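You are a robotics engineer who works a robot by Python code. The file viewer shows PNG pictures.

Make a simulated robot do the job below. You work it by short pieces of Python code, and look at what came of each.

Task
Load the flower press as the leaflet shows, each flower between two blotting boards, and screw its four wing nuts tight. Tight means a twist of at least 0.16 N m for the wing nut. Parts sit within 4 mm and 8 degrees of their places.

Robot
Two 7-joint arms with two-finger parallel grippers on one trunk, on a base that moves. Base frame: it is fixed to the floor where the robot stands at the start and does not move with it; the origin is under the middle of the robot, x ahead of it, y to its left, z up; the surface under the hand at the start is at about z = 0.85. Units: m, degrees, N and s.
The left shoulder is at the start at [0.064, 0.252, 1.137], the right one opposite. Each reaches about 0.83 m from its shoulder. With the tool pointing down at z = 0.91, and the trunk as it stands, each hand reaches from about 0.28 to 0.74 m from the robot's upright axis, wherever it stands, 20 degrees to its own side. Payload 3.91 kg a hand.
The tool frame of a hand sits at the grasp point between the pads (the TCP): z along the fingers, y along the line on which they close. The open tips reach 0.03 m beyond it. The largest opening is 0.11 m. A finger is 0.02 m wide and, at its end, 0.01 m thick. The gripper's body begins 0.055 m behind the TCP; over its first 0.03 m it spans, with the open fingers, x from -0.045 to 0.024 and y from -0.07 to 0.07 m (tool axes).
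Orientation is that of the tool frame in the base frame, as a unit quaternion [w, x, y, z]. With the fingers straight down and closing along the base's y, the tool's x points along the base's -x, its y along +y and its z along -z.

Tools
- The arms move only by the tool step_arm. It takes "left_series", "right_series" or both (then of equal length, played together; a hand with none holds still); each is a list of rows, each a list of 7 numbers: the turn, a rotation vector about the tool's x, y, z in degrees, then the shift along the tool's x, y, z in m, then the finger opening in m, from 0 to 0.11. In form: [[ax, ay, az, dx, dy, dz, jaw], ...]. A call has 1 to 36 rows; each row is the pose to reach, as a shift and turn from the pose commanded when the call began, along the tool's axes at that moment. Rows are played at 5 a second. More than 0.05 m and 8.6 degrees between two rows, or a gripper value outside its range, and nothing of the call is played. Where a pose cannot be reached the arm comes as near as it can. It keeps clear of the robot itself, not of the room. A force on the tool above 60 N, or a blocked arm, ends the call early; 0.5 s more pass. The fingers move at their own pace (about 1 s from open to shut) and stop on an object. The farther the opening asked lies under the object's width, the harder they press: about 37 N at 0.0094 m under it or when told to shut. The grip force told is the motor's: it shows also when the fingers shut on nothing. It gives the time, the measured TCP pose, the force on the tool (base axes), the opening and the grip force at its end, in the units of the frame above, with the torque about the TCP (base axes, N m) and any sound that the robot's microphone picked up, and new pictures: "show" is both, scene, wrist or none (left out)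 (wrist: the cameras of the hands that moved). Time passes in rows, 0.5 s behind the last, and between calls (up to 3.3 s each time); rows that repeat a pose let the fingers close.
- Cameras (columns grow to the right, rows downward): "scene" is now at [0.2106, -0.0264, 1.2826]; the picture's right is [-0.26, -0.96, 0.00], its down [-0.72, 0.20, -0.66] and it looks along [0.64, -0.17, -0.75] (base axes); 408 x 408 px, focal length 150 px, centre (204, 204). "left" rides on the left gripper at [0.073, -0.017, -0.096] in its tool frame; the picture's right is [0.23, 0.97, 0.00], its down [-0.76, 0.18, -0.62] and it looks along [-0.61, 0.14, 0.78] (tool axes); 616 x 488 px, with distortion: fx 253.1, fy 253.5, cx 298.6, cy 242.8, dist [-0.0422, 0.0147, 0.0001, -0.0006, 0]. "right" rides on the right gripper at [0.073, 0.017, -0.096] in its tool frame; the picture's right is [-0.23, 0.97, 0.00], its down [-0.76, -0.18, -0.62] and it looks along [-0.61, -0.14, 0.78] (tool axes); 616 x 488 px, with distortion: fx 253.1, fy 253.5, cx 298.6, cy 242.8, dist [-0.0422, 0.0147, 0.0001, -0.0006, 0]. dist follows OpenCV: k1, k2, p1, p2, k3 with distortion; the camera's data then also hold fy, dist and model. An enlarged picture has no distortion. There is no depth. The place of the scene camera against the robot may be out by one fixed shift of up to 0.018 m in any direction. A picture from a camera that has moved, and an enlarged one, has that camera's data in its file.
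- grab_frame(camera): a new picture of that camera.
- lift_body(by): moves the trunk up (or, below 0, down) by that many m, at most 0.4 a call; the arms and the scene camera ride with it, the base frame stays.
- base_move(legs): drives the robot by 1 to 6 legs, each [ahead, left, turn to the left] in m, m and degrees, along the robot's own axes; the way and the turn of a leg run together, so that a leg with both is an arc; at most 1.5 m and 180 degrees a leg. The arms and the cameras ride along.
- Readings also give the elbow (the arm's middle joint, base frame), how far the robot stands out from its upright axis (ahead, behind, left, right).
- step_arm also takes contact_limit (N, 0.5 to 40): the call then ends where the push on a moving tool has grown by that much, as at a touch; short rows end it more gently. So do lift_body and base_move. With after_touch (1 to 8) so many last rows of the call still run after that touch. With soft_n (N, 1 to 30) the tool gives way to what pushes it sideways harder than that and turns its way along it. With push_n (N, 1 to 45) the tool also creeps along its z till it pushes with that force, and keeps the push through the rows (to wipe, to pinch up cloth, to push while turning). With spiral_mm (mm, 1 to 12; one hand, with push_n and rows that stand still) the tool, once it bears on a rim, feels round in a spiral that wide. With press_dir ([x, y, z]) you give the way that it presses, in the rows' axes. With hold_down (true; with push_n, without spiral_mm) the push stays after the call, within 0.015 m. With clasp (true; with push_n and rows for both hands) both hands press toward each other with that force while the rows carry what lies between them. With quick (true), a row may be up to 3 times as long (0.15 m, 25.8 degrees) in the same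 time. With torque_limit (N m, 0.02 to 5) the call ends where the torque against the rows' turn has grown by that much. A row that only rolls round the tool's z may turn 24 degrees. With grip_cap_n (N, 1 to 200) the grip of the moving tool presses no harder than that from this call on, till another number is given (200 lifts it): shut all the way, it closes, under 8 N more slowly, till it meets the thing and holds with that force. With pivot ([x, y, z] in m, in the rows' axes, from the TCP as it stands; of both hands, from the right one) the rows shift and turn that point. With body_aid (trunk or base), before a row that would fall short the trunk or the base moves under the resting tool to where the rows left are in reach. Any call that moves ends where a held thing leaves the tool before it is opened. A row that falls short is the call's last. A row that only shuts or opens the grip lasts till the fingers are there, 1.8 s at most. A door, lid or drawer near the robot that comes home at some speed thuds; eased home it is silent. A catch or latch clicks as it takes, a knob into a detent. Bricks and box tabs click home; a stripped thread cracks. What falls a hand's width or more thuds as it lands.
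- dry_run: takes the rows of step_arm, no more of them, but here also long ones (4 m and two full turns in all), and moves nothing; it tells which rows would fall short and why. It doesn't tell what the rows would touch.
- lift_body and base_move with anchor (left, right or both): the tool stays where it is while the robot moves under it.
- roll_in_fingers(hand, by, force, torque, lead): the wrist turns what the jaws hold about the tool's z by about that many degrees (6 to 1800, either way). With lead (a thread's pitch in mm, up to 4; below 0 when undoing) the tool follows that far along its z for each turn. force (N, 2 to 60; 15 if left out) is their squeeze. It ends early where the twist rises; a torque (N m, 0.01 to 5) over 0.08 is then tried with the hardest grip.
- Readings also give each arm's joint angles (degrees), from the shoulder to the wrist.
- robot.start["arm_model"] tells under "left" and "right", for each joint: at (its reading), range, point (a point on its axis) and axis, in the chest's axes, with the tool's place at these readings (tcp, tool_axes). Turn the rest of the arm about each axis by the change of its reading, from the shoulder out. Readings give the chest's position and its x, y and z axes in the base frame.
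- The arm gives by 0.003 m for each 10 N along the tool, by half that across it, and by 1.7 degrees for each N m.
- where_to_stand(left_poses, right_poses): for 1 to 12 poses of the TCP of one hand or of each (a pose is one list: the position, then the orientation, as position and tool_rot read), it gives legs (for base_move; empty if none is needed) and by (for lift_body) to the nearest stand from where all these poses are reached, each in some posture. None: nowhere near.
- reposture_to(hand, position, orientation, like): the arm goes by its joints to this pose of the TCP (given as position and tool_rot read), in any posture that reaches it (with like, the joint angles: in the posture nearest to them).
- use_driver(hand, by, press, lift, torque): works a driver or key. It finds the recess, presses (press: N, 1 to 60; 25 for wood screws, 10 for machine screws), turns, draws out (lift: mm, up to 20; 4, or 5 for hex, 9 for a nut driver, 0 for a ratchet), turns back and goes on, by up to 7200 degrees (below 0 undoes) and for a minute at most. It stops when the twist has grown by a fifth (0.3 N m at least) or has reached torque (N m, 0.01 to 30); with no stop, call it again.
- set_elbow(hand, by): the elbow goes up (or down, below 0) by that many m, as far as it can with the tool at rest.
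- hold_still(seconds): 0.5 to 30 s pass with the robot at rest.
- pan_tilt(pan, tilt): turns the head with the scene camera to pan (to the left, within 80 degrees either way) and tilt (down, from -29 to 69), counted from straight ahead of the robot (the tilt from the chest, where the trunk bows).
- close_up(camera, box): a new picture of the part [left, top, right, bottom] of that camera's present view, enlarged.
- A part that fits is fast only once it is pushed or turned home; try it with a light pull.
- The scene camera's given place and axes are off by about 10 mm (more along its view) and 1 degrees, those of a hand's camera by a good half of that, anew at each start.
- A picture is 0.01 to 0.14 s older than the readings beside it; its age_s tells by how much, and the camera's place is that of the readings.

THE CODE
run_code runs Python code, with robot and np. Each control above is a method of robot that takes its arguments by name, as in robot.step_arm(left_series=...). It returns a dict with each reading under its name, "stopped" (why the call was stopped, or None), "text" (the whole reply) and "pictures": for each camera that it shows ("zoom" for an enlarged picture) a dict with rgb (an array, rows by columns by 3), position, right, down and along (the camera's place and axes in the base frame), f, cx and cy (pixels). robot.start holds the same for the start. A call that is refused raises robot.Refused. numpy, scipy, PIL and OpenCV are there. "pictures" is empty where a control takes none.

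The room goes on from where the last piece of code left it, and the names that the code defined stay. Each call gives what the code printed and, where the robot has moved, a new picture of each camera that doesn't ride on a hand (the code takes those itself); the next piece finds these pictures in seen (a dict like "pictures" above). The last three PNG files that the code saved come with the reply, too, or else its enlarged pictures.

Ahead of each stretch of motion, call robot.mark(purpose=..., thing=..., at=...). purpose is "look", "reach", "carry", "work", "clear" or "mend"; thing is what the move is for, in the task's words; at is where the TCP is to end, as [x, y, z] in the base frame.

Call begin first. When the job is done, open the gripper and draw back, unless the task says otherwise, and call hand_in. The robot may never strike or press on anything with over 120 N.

Request:
begin()

```text
The code runs in /workdir/runs/start0.
time: 0.0
left_position: [0.354, 0.0961, 1.1302]
left_tool_rot: [0.0, -0.001, 1.0, 0.0]
left_contact_force: [0.4, 0.9, 0.4]
left_moment: [0.01, 0.02, -0.01]
left_finger_gap: 0.1098
left_finger_force: 0.0
left_joint angles: [121.8, 25.1, -59.9, 119.2, -68.7, 115.2, -79.8]
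left_elbow: [0.3741, 0.3701, 1.1788]
right_position: [0.4533, -0.2989, 1.127]
right_tool_rot: [0.0, 0.0, 1.0, 0.0]
right_contact_force: [-0.5, 0.4, 0.2]
right_moment: [-0.01, 0.0, 0.01]
right_finger_gap: 0.11
right_finger_force: 0.0
right_joint angles: [-1.6, 134.6, 39.6, 106.4, 127.4, -81.8, 39.6]
right_elbow: [0.2027, -0.4773, 1.3425]
trunk travel left (down, up): [-0.4, 0.114]
robot x, y, heading: [0.0004, -0.0013, -0.1]
stands out: [0.505, 0.291, 0.442, 0.557]
chest position: [0.0459, -0.0005, 1.1455]
chest axes: [[0.8926, 0.0, -0.4508], [0.0, 1.0, 0.0], [0.4508, 0.0, 0.8926]]
head pan, tilt: [-15.3, 48.7]
at 0 s; pictures: scene
```

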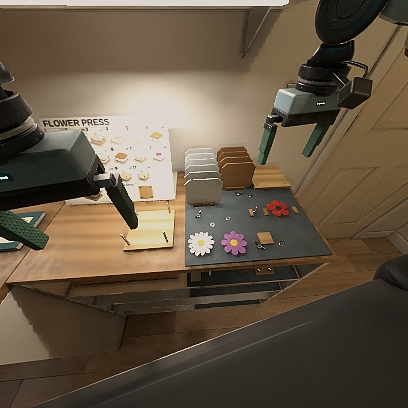

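```python
from PIL import Image
import pickle, os
print(robot.start.keys())
print(robot.start['arm_model'])
def save(p,name,scale=1):
    im=Image.fromarray(np.asarray(p['rgb']).astype(np.uint8))
    if scale!=1: im=im.resize((int(im.width*scale),int(im.height*scale)),Image.LANCZOS)
    im.save(name)
def meta(p): return {k:v for k,v in p.items() if k!='rgb'}
r=robot.close_up(camera='scene',box=[35,110,185,260]); z1=r['pictures']['zoom']; print(meta(z1), z1['rgb'].shape); save(z1,'a.png')
r=robot.close_up(camera='scene',box=[175,135,335,295]); z2=r['pictures']['zoom']; print(meta(z2)); save(z2,'b.png')
r=robot.grab_frame(camera='left'); L0=r['pictures']['left']; print(meta(L0)); 
r=robot.grab_frame(camera='right'); R0=r['pictures']['right']; print(meta(R0)); 
Image.fromarray(np.hstack([L0['rgb'],R0['rgb']]).astype(np.uint8)).save('c.png')
```

```text
dict_keys(['stopped', 'text', 'time', 'left_position', 'left_tool_rot', 'left_contact_force', 'left_moment', 'left_finger_gap', 'left_finger_force', 'left_joint angles', 'left_elbow', 'right_position', 'right_tool_rot', 'right_contact_force', 'right_moment', 'right_finger_gap', 'right_finger_force', 'right_joint angles', 'right_elbow', 'trunk travel left (down, up)', 'robot x, y, heading', 'stands out', 'chest position', 'chest axes', 'head pan, tilt', 'pictures', 'arm_model'])
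{'left': {'at': [121.85, 25.12, -59.88, 119.15, -68.65, 115.16, -79.81], 'range': [[-66.0, 170.0], [-23.0, 147.0], [-147.0, 147.0], [2.0, 144.0], [-164.0, 164.0], [-115.0, 115.0], [-172.0, 172.0]], 'point': [[0.02, 0.182, 0.0], [0.02, 0.252, 0.0], [0.0968, 0.2944, 0.0477], [0.2774, 0.3698, 0.1776], [0.2654, 0.2819, 0.2295], [0.1958, 0.0959, 0.294], [0.2205, 0.0958, 0.2449]], 'axis': [[0.0, -1.0, 0.0], [-0.5276, 0.0, 0.8495], [-0.7691, -0.4246, -0.4777], [0.6374, -0.4544, -0.6223], [0.3335, 0.8907, -0.3088], [0.879, -0.1753, 0.4434], [-0.4502, 0.0008, 0.8929]], 'slides': [False, False, False, False, False, False, False], 'tcp': [0.2813, 0.0957, 0.1244], 'tool_axes': [[-0.8929, -0.0016, -0.4502], [-0.001, 1.0, -0.0015], [0.4502, -0.0008, -0.8929]]}, 'right': {'at': [-1.6, 134.6, 39.64, 106.45, 127.43, -81.76, 39.63], 'range': [[-66.0, 170.0], [-23.0, 147.0], [-147.0, 147.0], [2.0, 144.0], [-164.0, 164.0], [-115.0, 115.0], [-172.0, 172.0]], 'point': [[0.02, -0.182, 0.0], [0.02, -0.252, 0.0], [0.022, -0.3231, 0.0701], [0.05, -0.4755, 0.2466], [0.1304, -0.4302, 0.2917], [0.2861, -0.2983, 0.3368], [0.3109, -0.2983, 0.2877]], 'axis': [[0.0, -1.0, 0.0], [-0.9996, 0.0, 0.028], [0.0196, -0.712, 0.7019], [-0.6224, 0.5407, 0.5659], [0.7449, 0.6312, 0.2161], [0.5692, -0.7702, 0.2878], [0.4513, 0.0, -0.8924]], 'slides': [False, False, False, False, False, False, False], 'tcp': [0.3718, -0.2983, 0.1673], 'tool_axes': [[-0.8924, 0.0, -0.4513], [0.0, 1.0, 0.0001], [0.4513, 0.0, -0.8924]]}}
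{'position': array([ 0.2106, -0.0264,  1.2826]), 'right': array([-0.2638, -0.9646,  0.    ]), 'down': array([-0.7246,  0.1982, -0.6601]), 'along': array([ 0.6367, -0.1741, -0.7512]), 'f': 407.5, 'cx': 459.7, 'cy': 255.7, 'age_s': 0.109} (408, 408, 3)
{'position': array([ 0.2106, -0.0264,  1.2826]), 'right': array([-0.2638, -0.9646,  0.    ]), 'down': array([-0.7246,  0.1982, -0.6601]), 'along': array([ 0.6367, -0.1741, -0.7512]), 'f': 382.1, 'cx': 74.0, 'cy': 175.9, 'age_s': 0.109}
{'position': array([0.2811, 0.0779, 1.2271]), 'right': array([-0.2289,  0.9735, -0.    ]), 'down': array([0.761 , 0.1789, 0.6236]), 'along': array([ 0.607 ,  0.1427, -0.7818]), 'f': 253.1, 'cx': 298.6, 'cy': 242.8, 'fy': 253.5, 'dist': array([-0.0422,  0.0147,  0.0001, -0.0006,  0.    ]), 'model': 'radial', 'age_s': 0.138}
{'position': array([ 0.3814, -0.2802,  1.2232]), 'right': array([0.2273, 0.9738, 0.0024]), 'down': array([ 0.7605, -0.179 ,  0.6241]), 'along': array([ 0.6082, -0.14  , -0.7813]), 'f': 253.1, 'cx': 298.6, 'cy': 242.8, 'fy': 253.5, 'dist': array([-0.0422,  0.0147,  0.0001, -0.0006,  0.    ]), 'model': 'radial', 'age_s': 0.124}
at 0 s; pictures: a.png, b.png, c.png
```

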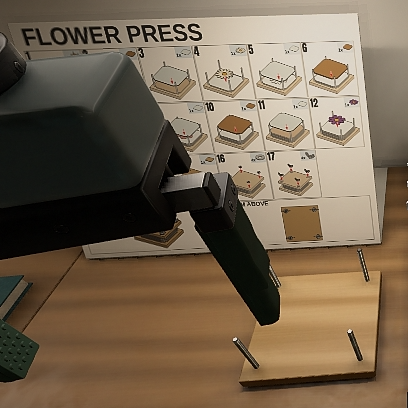

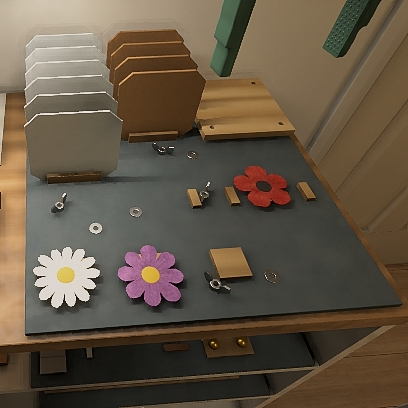

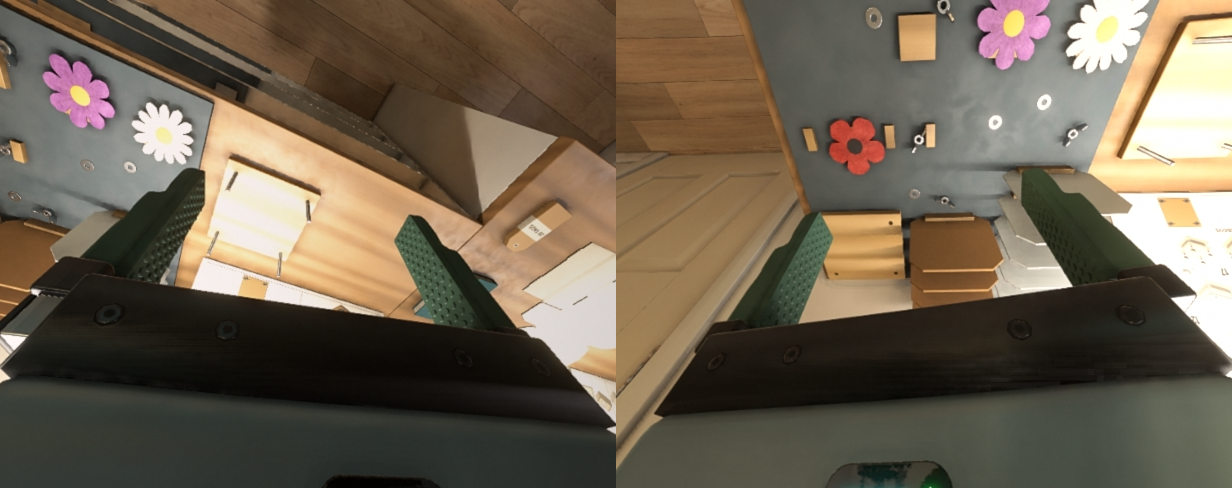

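```python
def zoom(cam,box,name=None,scale=2):
    r=robot.close_up(camera=cam,box=[int(b) for b in box]); z=r['pictures']['zoom']
    if name: save(z,name,scale)
    return z
z=zoom('scene',[82,118,152,188],'a.png',2.5)
z=zoom('scene',[110,140,180,210],'b.png',2.5)
z=zoom('scene',[180,140,260,220],'c.png',2.5)
```

```text
at 0 s; pictures: a.png, b.png, c.png
```

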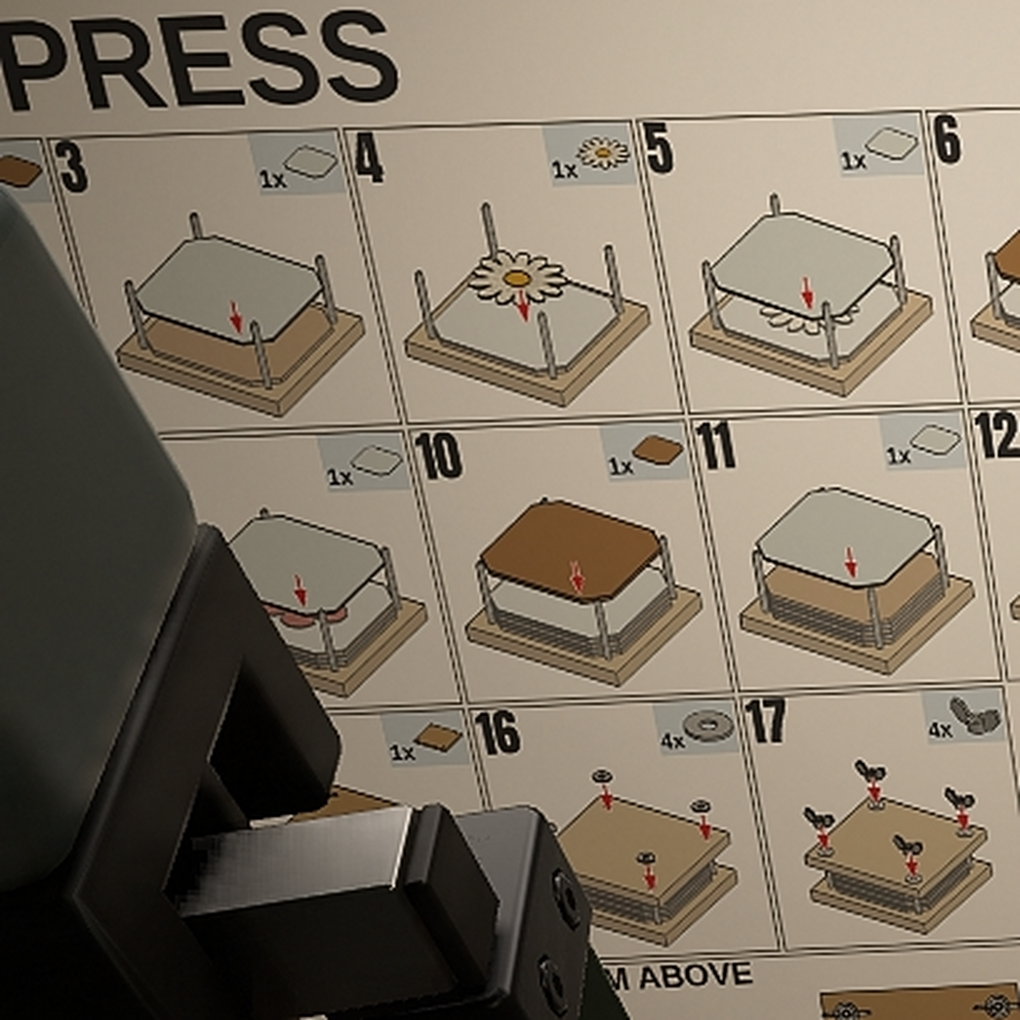

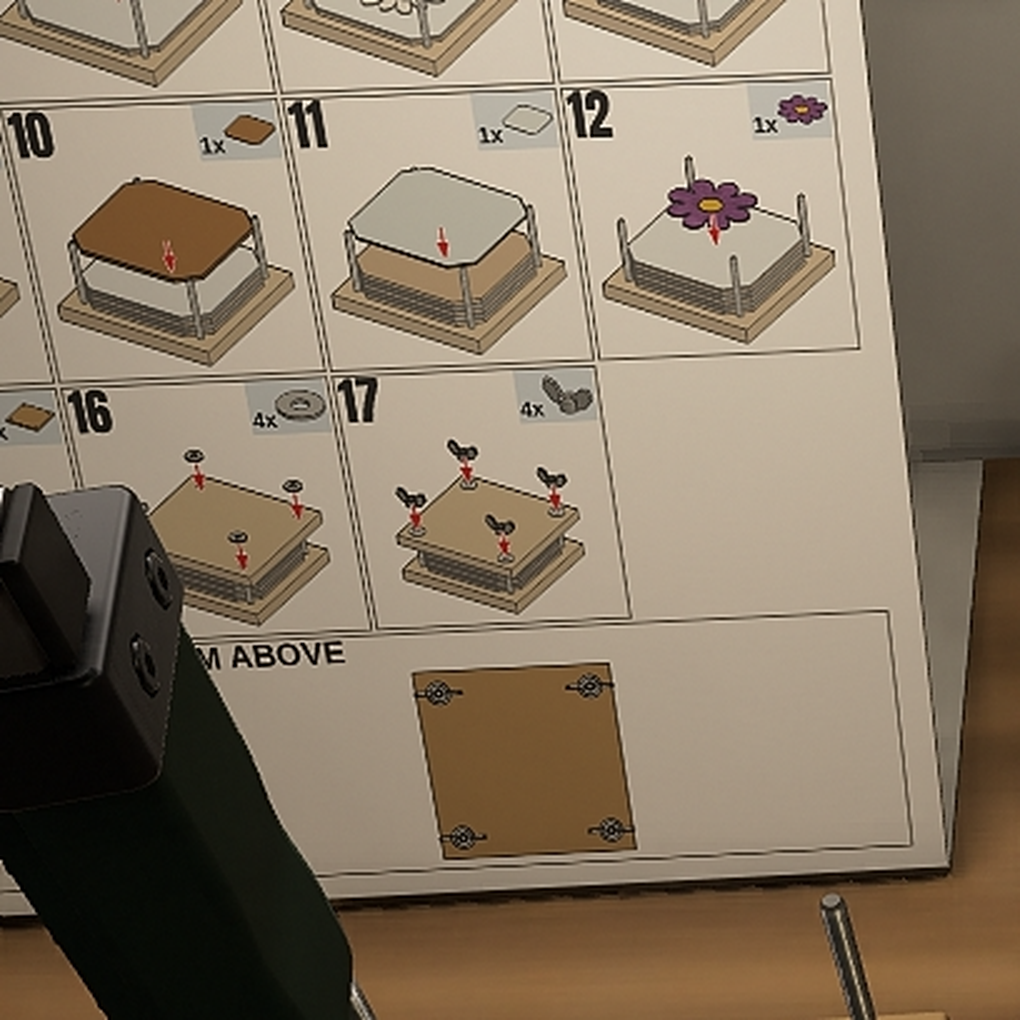

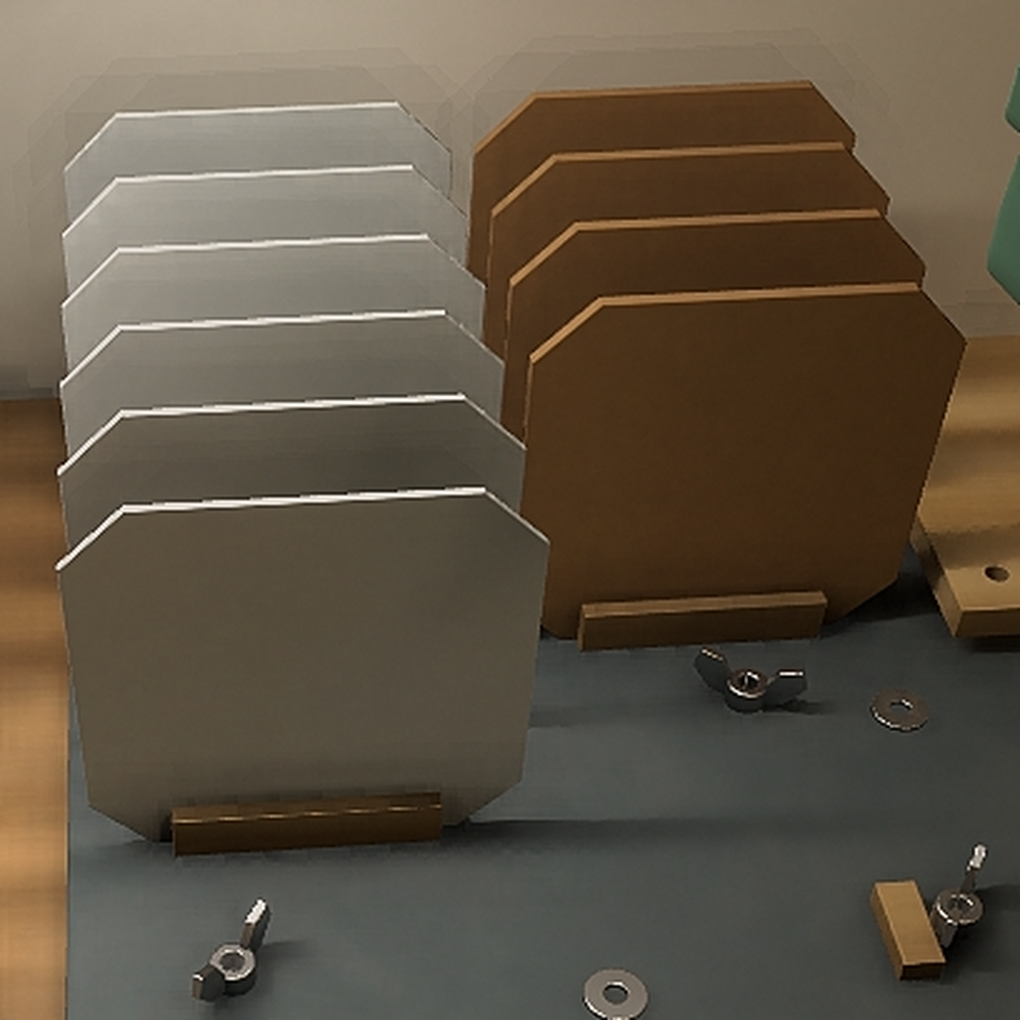

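```python
z=zoom('scene',[182,200,252,270],'a.png',2.5)
z=zoom('scene',[238,160,318,240],'b.png',2.5)
z=zoom('scene',[240,200,310,270],'c.png',2.5)
```

```text
at 0 s; pictures: a.png, b.png, c.png
```

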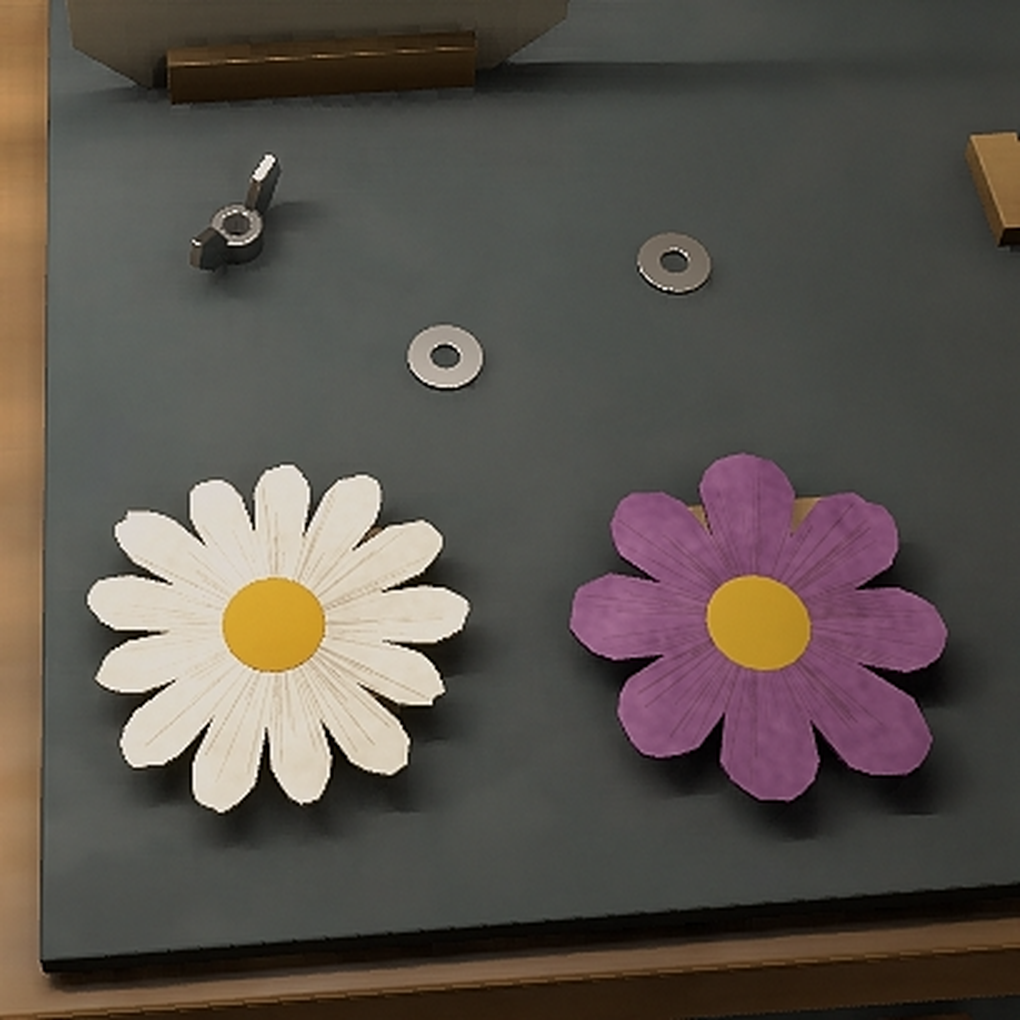

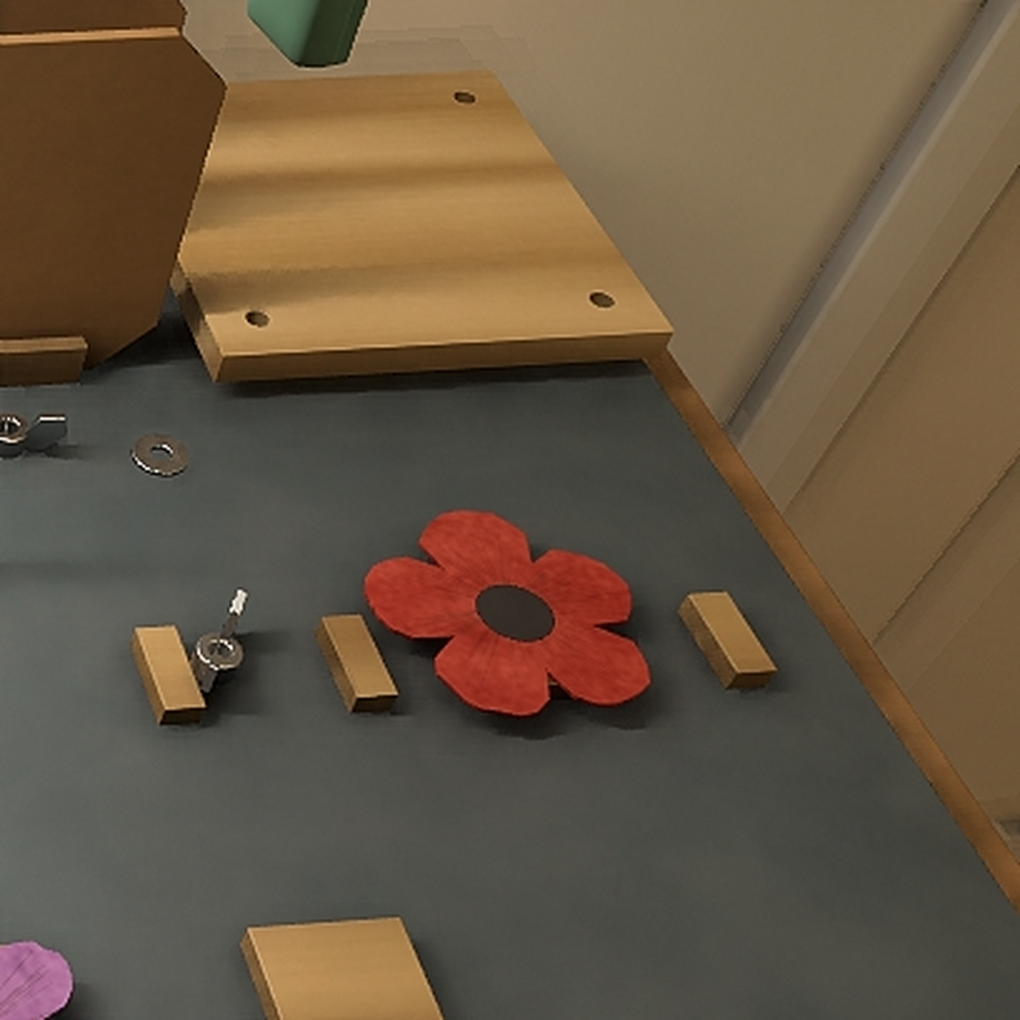

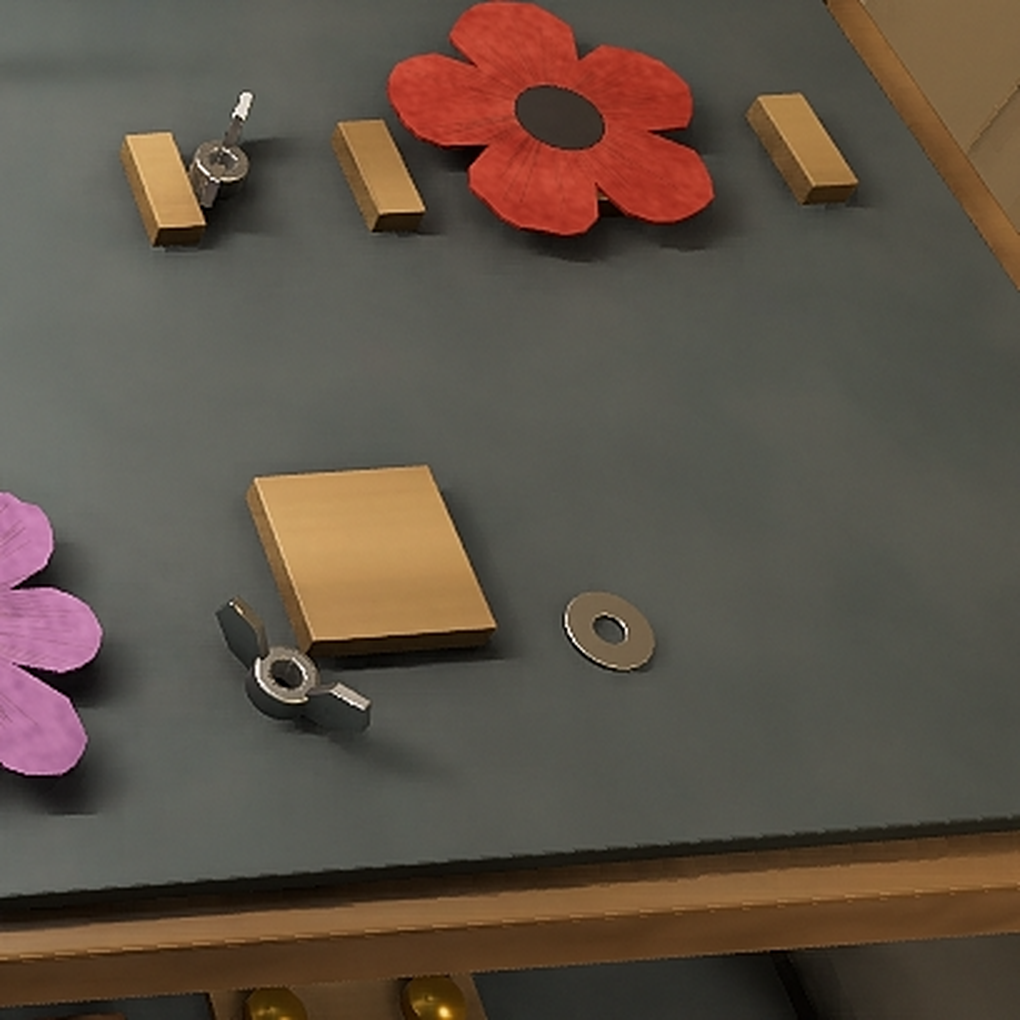

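```python
z=zoom('right',[160,0,360,200],'a.png',1.7); print(z['rgb'].shape, meta(z))
z=zoom('right',[170,150,400,330],'b.png',1.7)
z=zoom('left',[170,130,350,310],'c.png',1.7)
```

```text
(488, 616, 3) {'position': array([ 0.3814, -0.2802,  1.2232]), 'right': array([0.2273, 0.9738, 0.0024]), 'down': array([ 0.7605, -0.179 ,  0.6241]), 'along': array([ 0.6082, -0.14  , -0.7813]), 'f': 596.2, 'cx': 401.2, 'cy': 588.4, 'age_s': 0.124}
at 0 s; pictures: a.png, b.png, c.png
```

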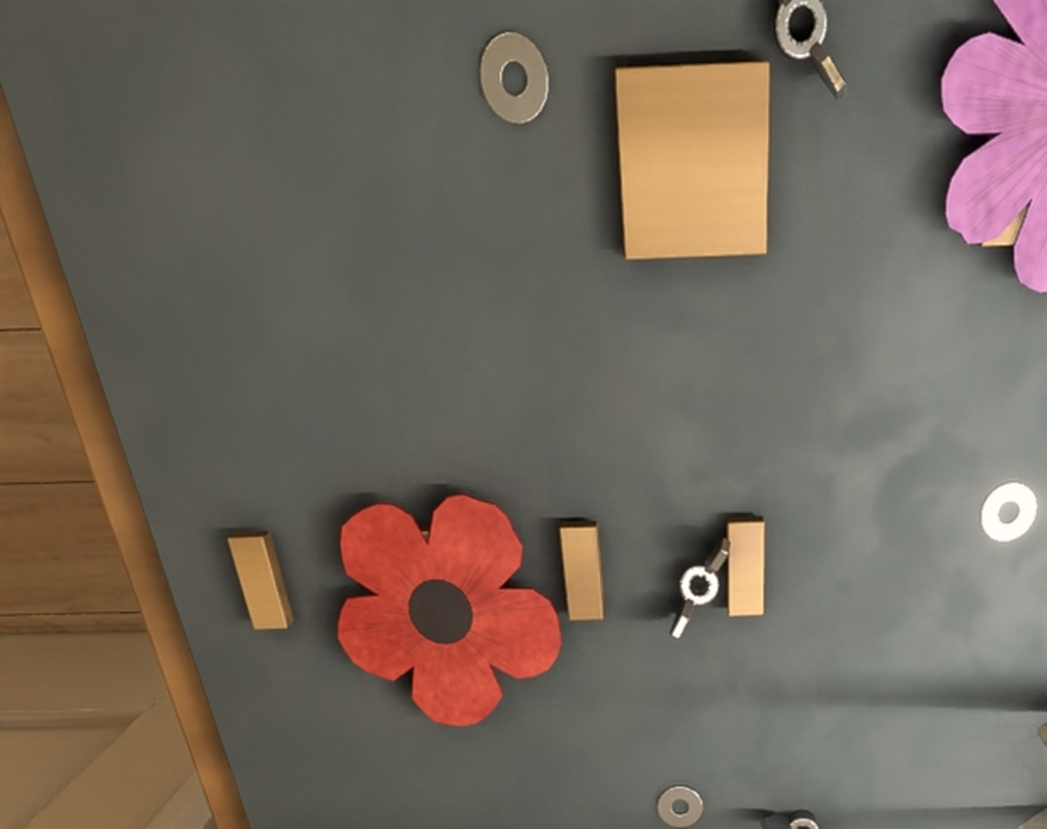

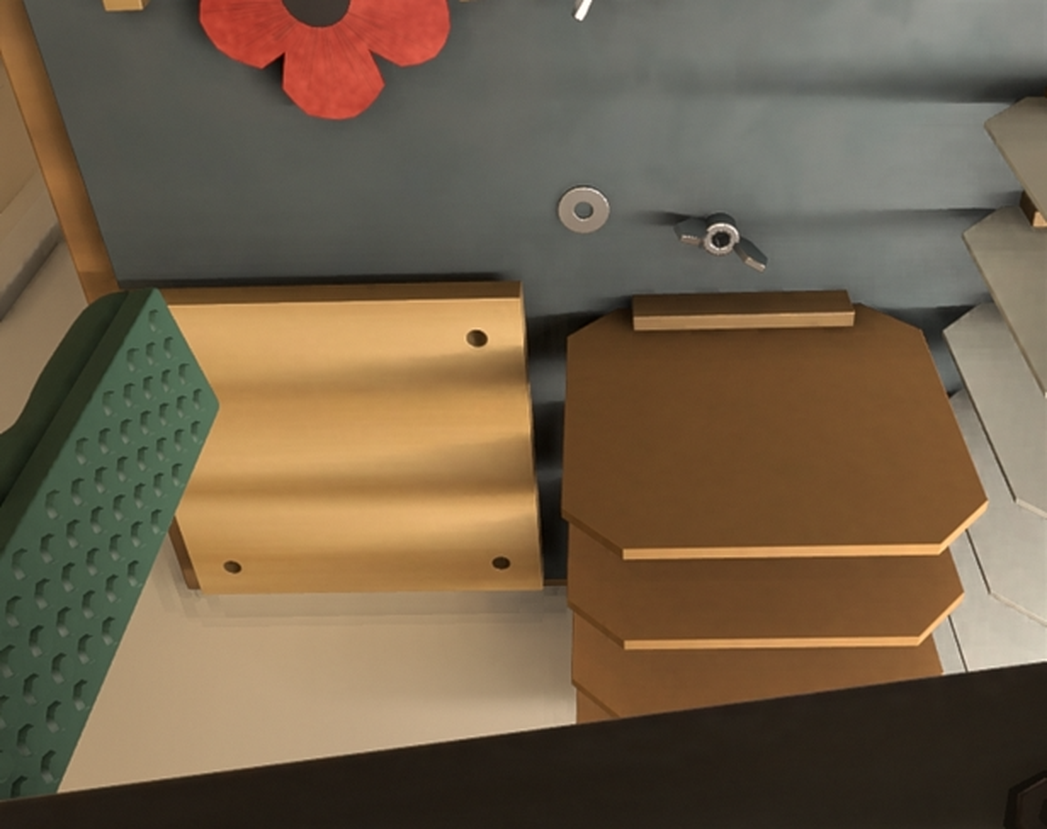

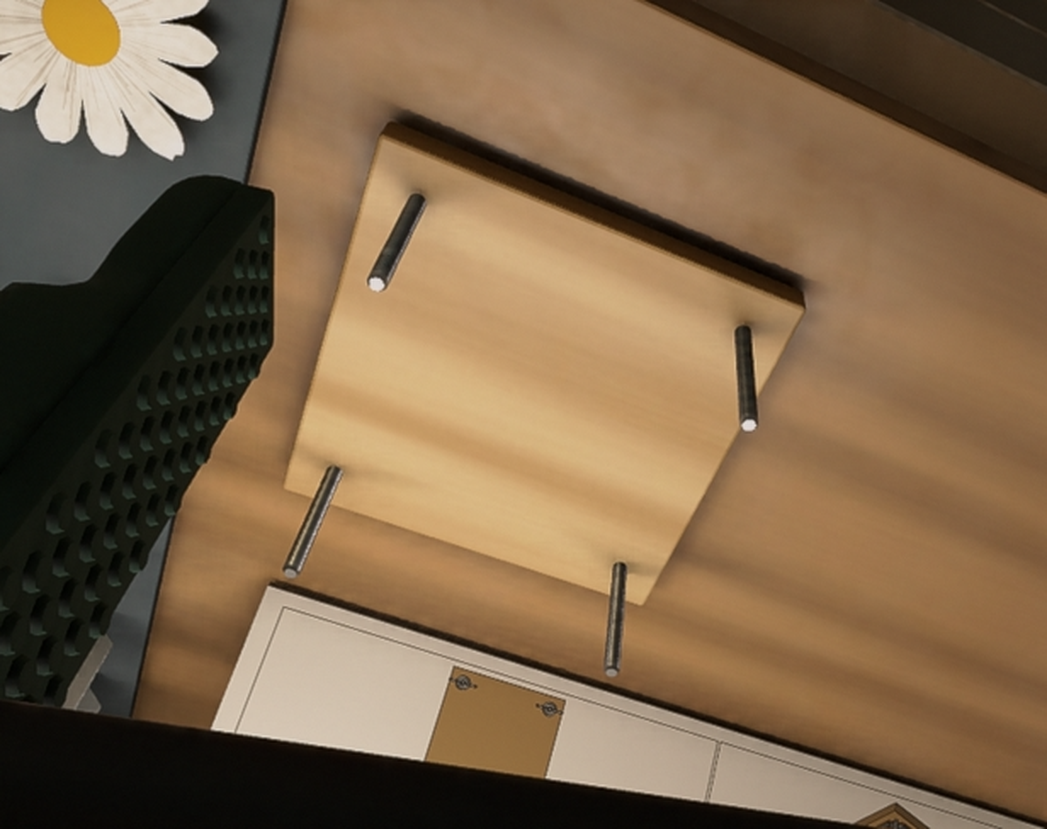

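```python
import cv2
from scipy.spatial.transform import Rotation as Rot
from scipy.optimize import least_squares
np.set_printoptions(precision=4,suppress=True,linewidth=160)
def ray(p,u,v):
    f=p['f']; fy=p.get('fy',f)
    if 'dist' in p and p['dist'] is not None and np.any(p['dist']):
        K=np.array([[f,0,p['cx']],[0,fy,p['cy']],[0,0,1.]])
        x,y=cv2.undistortPoints(np.array([[[u,v]]],float),K,np.array(p['dist'],float))[0,0]
    else: x,y=(u-p['cx'])/f,(v-p['cy'])/fy
    d=np.array(p['along'])+x*np.array(p['right'])+y*np.array(p['down'])
    return np.array(p['position'],float),d/np.linalg.norm(d)
def onz(p,u,v,z):
    o,d=ray(p,u,v); return o+d*(z-o[2])/d[2]
def tri(rays):
    A=np.zeros((3,3));b=np.zeros(3)
    for o,d in rays:
        M=np.eye(3)-np.outer(d,d);A+=M;b+=M@o
    X=np.linalg.solve(A,b)
    return X,[float(np.linalg.norm(np.cross(X-o,d))) for o,d in rays]
def proj(p,X):
    X=np.atleast_2d(X)-p['position']; z=X@p['along']; x=X@p['right']/z; y=X@p['down']/z
    if 'dist' in p and p['dist'] is not None and np.any(p['dist']):
        k1,k2,p1,p2,k3=p['dist']; r2=x*x+y*y; s=1+k1*r2+k2*r2*r2
        x,y=x*s+2*p1*x*y+p2*(r2+2*x*x), y*s+p1*(r2+2*y*y)+2*p2*x*y
    return np.stack([p['cx']+p['f']*x,p['cy']+p.get('fy',p['f'])*y],1)
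S0=robot.start['pictures']['scene']
zsA=zoom('scene',[182,200,252,270]); zsB=zoom('scene',[238,160,318,240]); zsC=zoom('scene',[240,200,310,270]); zsD=zoom('scene',[180,140,260,220])
zrA=zoom('right',[160,0,360,200]); zrB=zoom('right',[170,150,400,330]); zlA=zoom('left',[170,130,350,310])
def T(name,*obs):
    X,e=tri([ray(p,u/s,v/s) for p,u,v,s in obs]); print(name,X,np.round(e,4)); return X
T('washer4',(zsC,609,629,2.5),(zrA,514,77,1.7))
T('poppy',(zsC,560,117,2.5),(zrA,440,610,1.7))
T('nut near',(zsC,286,673,2.5),(zrA,801,23,1.7))
T('nut block',(zsC,222,160,2.5),(zrA,699,584,1.7))
T('washer far',(zsB,160,453,2.5),(zrB,583,209,1.7))
T('washer mid',(zsA,673,261,2.5),(zrA,1009,511,1.7))
T('nut far',(zsD,746,684,2.5),(zrB,720,238,1.7))
T('lid hole NL',(zsB,256,318,2.5),(zrB,477,338,1.7))
T('lid hole FR',(zsB,465,97,2.5),(zrB,232,567,1.7))
T('lid corner NL',(zsB,220,357,2.5),(zrB,522,297,1.7))
T('card top L',(zsD,601,301,2.5),(zrB,940,549,1.7))
T('card top R',(zsD,918,286,2.5),(zrB,624,553,1.7))
T('block c1',(zsC,254,478,2.5),(zrA,767,254,1.7))
T('block c2',(zsC,429,465,2.5),(zrA,625,259,1.7))
T('block c3',(zsC,495,627,2.5),(zrA,615,68,1.7))
T('block c4',(zsC,312,641,2.5),(zrA,769,62,1.7))
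T('daisy',(zsA,274,623,2.5),(zlA,80,25,1.7))
z=zoom('scene',[115,195,185,265],'a.png',2.5); zsE=z
zrC=zoom('right',[340,0,616,200],'b.png',2)
zlB=zoom('left',[0,40,220,240],'c.png',2)
```

```text
washer4 [ 0.351  -0.3157  0.8572] [0.0034 0.0034]
poppy [ 0.4778 -0.3876  0.8559] [0.0031 0.0031]
nut near [ 0.358  -0.2406  0.8642] [0.0026 0.0026]
nut block [ 0.489  -0.2972  0.8556] [0.0016 0.0016]
washer far [ 0.5772 -0.3256  0.8424] [0.0007 0.0007]
washer mid [ 0.489  -0.191   0.8531] [0.0001 0.0001]
nut far [ 0.5961 -0.2784  0.8487] [0.0005 0.0005]
lid hole NL [ 0.6154 -0.377   0.8555] [0.0007 0.0007]
lid hole FR [ 0.7251 -0.5326  0.8401] [0.0009 0.0009]
lid corner NL [ 0.6001 -0.3548  0.8571] [0.0004 0.0004]
card top L [ 0.6439 -0.2308  0.9725] [0.0032 0.0032]
card top R [ 0.6319 -0.3263  0.9664] [0.0014 0.0014]
block c1 [ 0.4026 -0.2577  0.8611] [0.0019 0.0019]
block c2 [ 0.395  -0.2974  0.8607] [0.0026 0.0026]
block c3 [ 0.3557 -0.2889  0.8629] [0.0032 0.0032]
block c4 [ 0.3633 -0.2498  0.8632] [0.0025 0.0025]
daisy [ 0.4103 -0.0716  0.8835] [0.0026 0.0026]
at 0 s; pictures: a.png, b.png, c.png
```

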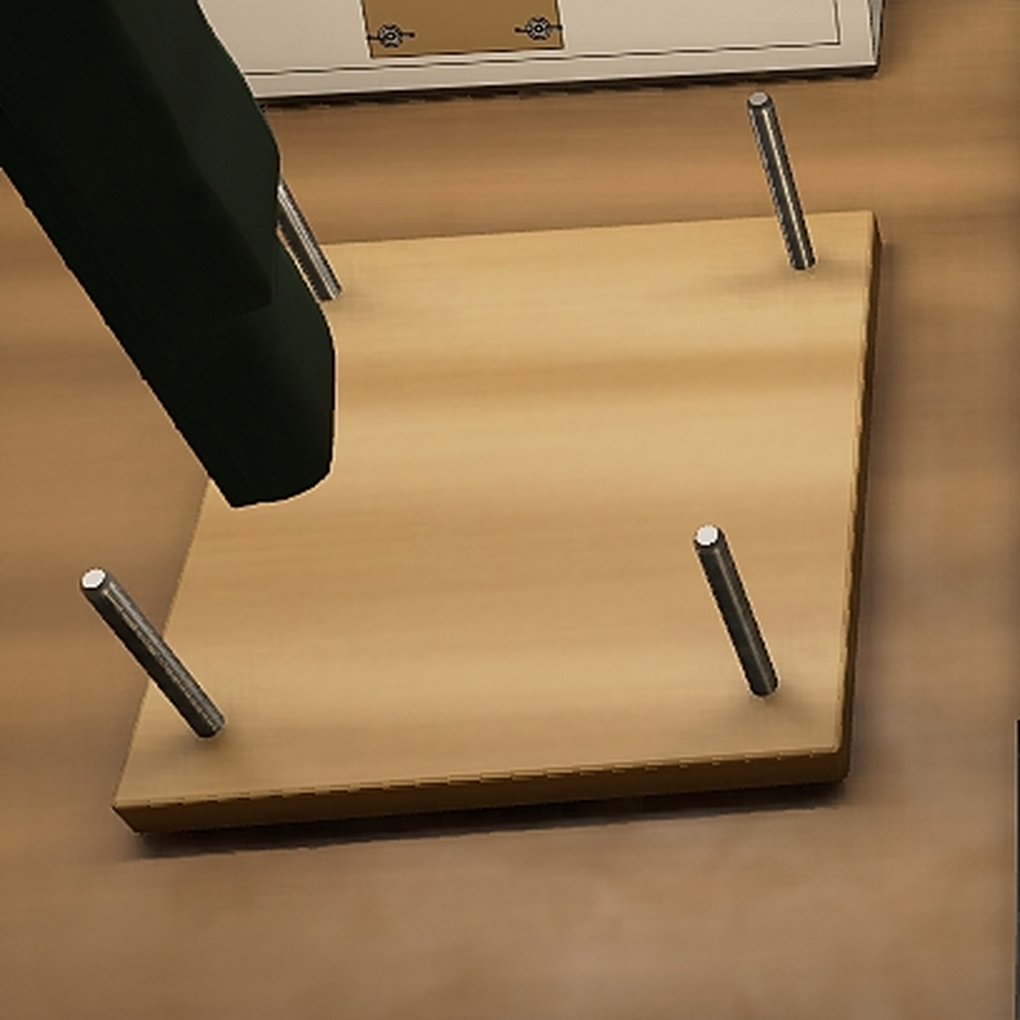

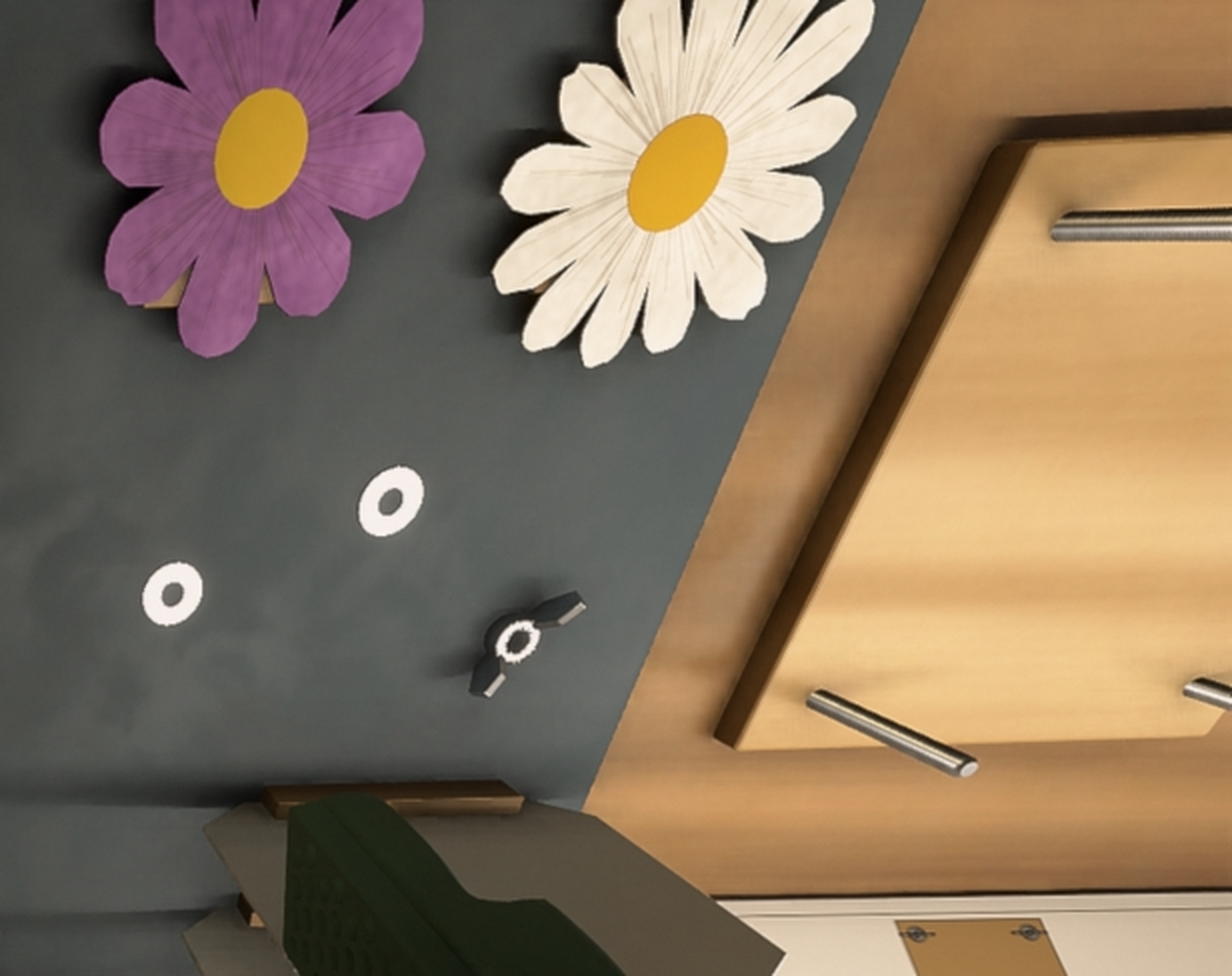

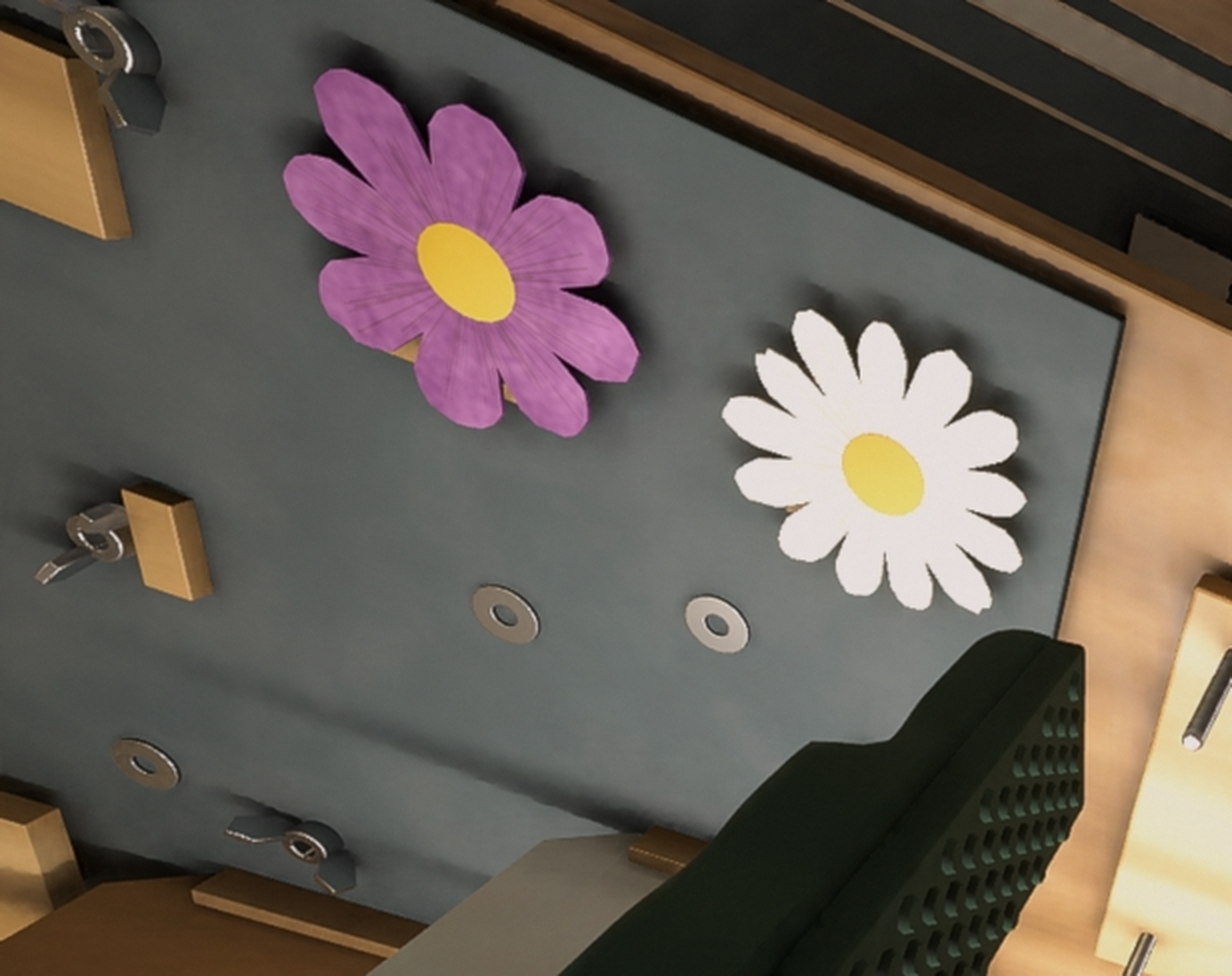

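```python
SC={'zsA':2.5,'zsB':2.5,'zsC':2.5,'zsD':2.5,'zsE':2.5,'zrA':1.7,'zrB':1.7,'zlA':1.7,'zrC':2,'zlB':2}
OBS0={
'wA':[('zsA',445,356),('zrC',391,501),('zlB',717,623)],
'wB':[('zsA',673,261),('zrC',173,594),('zlB',506,614),('zrA',1009,511)],
'wC':[('zsB',160,453),('zrB',583,209),('zlB',146,763)],
'wD':[('zsC',609,629),('zrA',514,77)],
'daisy':[('zsA',274,623),('zrC',677,173),('zlB',883,474)],
'purple':[('zsA',758,622),('zrC',261,148),('zlB',466,272)],
'poppy':[('zsC',560,117),('zrA',440,610)],
'n1':[('zsA',237,222),('zrC',517,641)],
'n2':[('zsD',746,684),('zrB',720,238),('zlB',305,845)],
'n3':[('zsC',222,160),('zrA',699,584),('zlB',95,537)],
'n4':[('zsC',286,673),('zrA',801,23),('zlB',97,38)],
'bNR':[('zsE',708,536),('zlA',376,284)],
'bNL':[('zsE',93,579),('zlA',749,424)],
'bFR':[('zsE',758,99),('zlA',290,571),('zrC',968,768)],
'cNR':[('zsE',838,748),('zlA',381,136),('zrC',1036,141)],
'cNL':[('zsE',113,806),('zlA',805,308)],
'cFR':[('zsE',873,211),('zlA',285,487),('zrC',735,749)],
'cFL':[('zlA',643,604),('zrC',1208,736)],
'matNL':[('zsA',42,962),('zlB',1123,318)],
'lhNL':[('zsB',256,318),('zrB',477,338)],
'lhFR':[('zsB',465,97),('zrB',232,567)],
'lcNL':[('zsB',220,357),('zrB',522,297)],
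'lcNLb':[('zsB',217,381),('zrB',521,282)],
'cardTL':[('zsD',601,301),('zrB',940,549)],
'cardTR':[('zsD',918,286),('zrB',624,553)],
'card2TL':[('zsD',576,226),('zrB',920,640)],
'card2TR':[('zsD',879,212),('zrB',626,644)],
'k1':[('zsC',254,478),('zrA',767,254),('zlB',106,238)],
'k2':[('zsC',429,465),('zrA',625,259)],
'k3':[('zsC',495,627),('zrA',615,68)],
'k4':[('zsC',312,641),('zrA',769,62),('zlB',66,58)],
}
def adj(p,c):
    q=dict(p); R=Rot.from_rotvec(c[3:6]).as_matrix()
    q['position']=np.array(p['position'])+c[:3]
    for k in ('right','down','along'): q[k]=R@np.array(p[k])
    return q
names=list(OBS0); G=globals()
def px(u,s): return (u+0.5)/s-0.5
X0=np.array([tri([ray(G[z],px(u,SC[z]),px(v,SC[z])) for z,u,v in OBS0[n]])[0] for n in names])
ci={'s':0,'r':1,'l':2}
def res(x):
    C=x[:18].reshape(3,6); X=x[18:].reshape(-1,3); out=[]
    for i,n in enumerate(names):
        for z,u,v in OBS0[n]:
            p=adj(G[z],C[ci[z[1]]]); out+=list((proj(p,X[i])[0]-[px(u,SC[z]),px(v,SC[z])])/0.7)
    out+=list(C[0,:3]/0.012)+list(C[0,3:]/np.radians(0.8))
    for k in (1,2): out+=list(C[k,:3]/0.004)+list(C[k,3:]/np.radians(0.45))
    for grp in (['wA','wB','wC','wD'],['bNR','bNL','bFR'],['cNR','cNL','cFR','cFL'],['n1','n2','n3','n4'],['k1','k2','k3','k4']):
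        zz=np.array([X[names.index(n),2] for n in grp]); out+=list((zz-zz.mean())/0.0003)
    return np.array(out)
sol=least_squares(res,np.r_[np.zeros(18),X0.ravel()],loss='soft_l1')
C0=sol.x[:18].reshape(3,6); P0={n:x for n,x in zip(names,sol.x[18:].reshape(-1,3))}
print(C0[:,:3],np.degrees(C0[:,3:]),np.sqrt(np.mean(sol.fun**2)))
for n in names: print(n,P0[n])
for a,b in [('bNR','bNL'),('bNR','bFR'),('cNR','cNL'),('cNR','cFR'),('cFL','cFR'),('cFL','cNL'),('lhNL','lhFR'),('cardTL','cardTR'),('k1','k2'),('k2','k3')]:
    d=P0[b]-P0[a]; print(a,b,np.linalg.norm(d),np.degrees(np.arctan2(d[1],d[0])))
```

```text
[[-0.0147 -0.0021  0.0102]
 [-0.001   0.0003  0.001 ]
 [ 0.0023 -0.     -0.0021]] [[-0.0418 -1.0172 -0.2174]
 [-0.784  -0.1442  0.2197]
 [ 0.0113  0.8498 -0.0426]] 0.4297388366666336
wA [ 0.4748 -0.1347  0.8613]
wB [ 0.4863 -0.1973  0.8613]
wC [ 0.5683 -0.3279  0.8613]
wD [ 0.3485 -0.3223  0.8613]
daisy [ 0.4141 -0.077   0.8698]
purple [ 0.3867 -0.1759  0.8698]
poppy [ 0.4725 -0.3901  0.8704]
n1 [ 0.522  -0.0957  0.8676]
n2 [ 0.5865 -0.2821  0.8676]
n3 [ 0.4847 -0.3019  0.8677]
n4 [ 0.3557 -0.2471  0.8675]
bNR [0.4467 0.0224 0.9261]
bNL [0.4686 0.1371 0.9261]
bFR [0.5614 0.0003 0.926 ]
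cNR [0.4282 0.0094 0.8649]
cNL [0.456  0.156  0.8648]
cFR [ 0.575  -0.0186  0.8647]
cFL [0.6034 0.1287 0.8649]
matNL [ 0.3623 -0.016   0.857 ]
lhNL [ 0.6012 -0.3752  0.8798]
lhFR [ 0.6929 -0.5127  0.8805]
lcNL [ 0.5878 -0.3547  0.8794]
lcNLb [ 0.5871 -0.3556  0.8698]
cardTL [ 0.631  -0.2349  0.9892]
cardTR [ 0.6124 -0.3244  0.9899]
card2TL [ 0.6701 -0.2423  0.9894]
card2TR [ 0.6514 -0.3319  0.9903]
k1 [ 0.4002 -0.2641  0.8671]
k2 [ 0.3925 -0.3035  0.8671]
k3 [ 0.3533 -0.2954  0.8671]
k4 [ 0.3612 -0.2562  0.867 ]
bNR bNL 0.11677689887263244 79.16459346674453
bNR bFR 0.11681186113684726 -10.89860894906757
cNR cNL 0.14919492755918698 79.27305591320876
cNR cFR 0.14939578362672637 -10.818170711514728
cFL cFR 0.1500428171448948 -100.94249125635953
cFL cNL 0.14996119711232414 169.5056897509934
lhNL lhFR 0.16526742596397143 -56.29555625990204
cardTL cardTR 0.0914366358579486 -101.74027965267298
k1 k2 0.0401428310289632 -101.02159725882423
k2 k3 0.040041563968735185 168.37531533992293
at 0 s; pictures: none, as the robot has not moved
```

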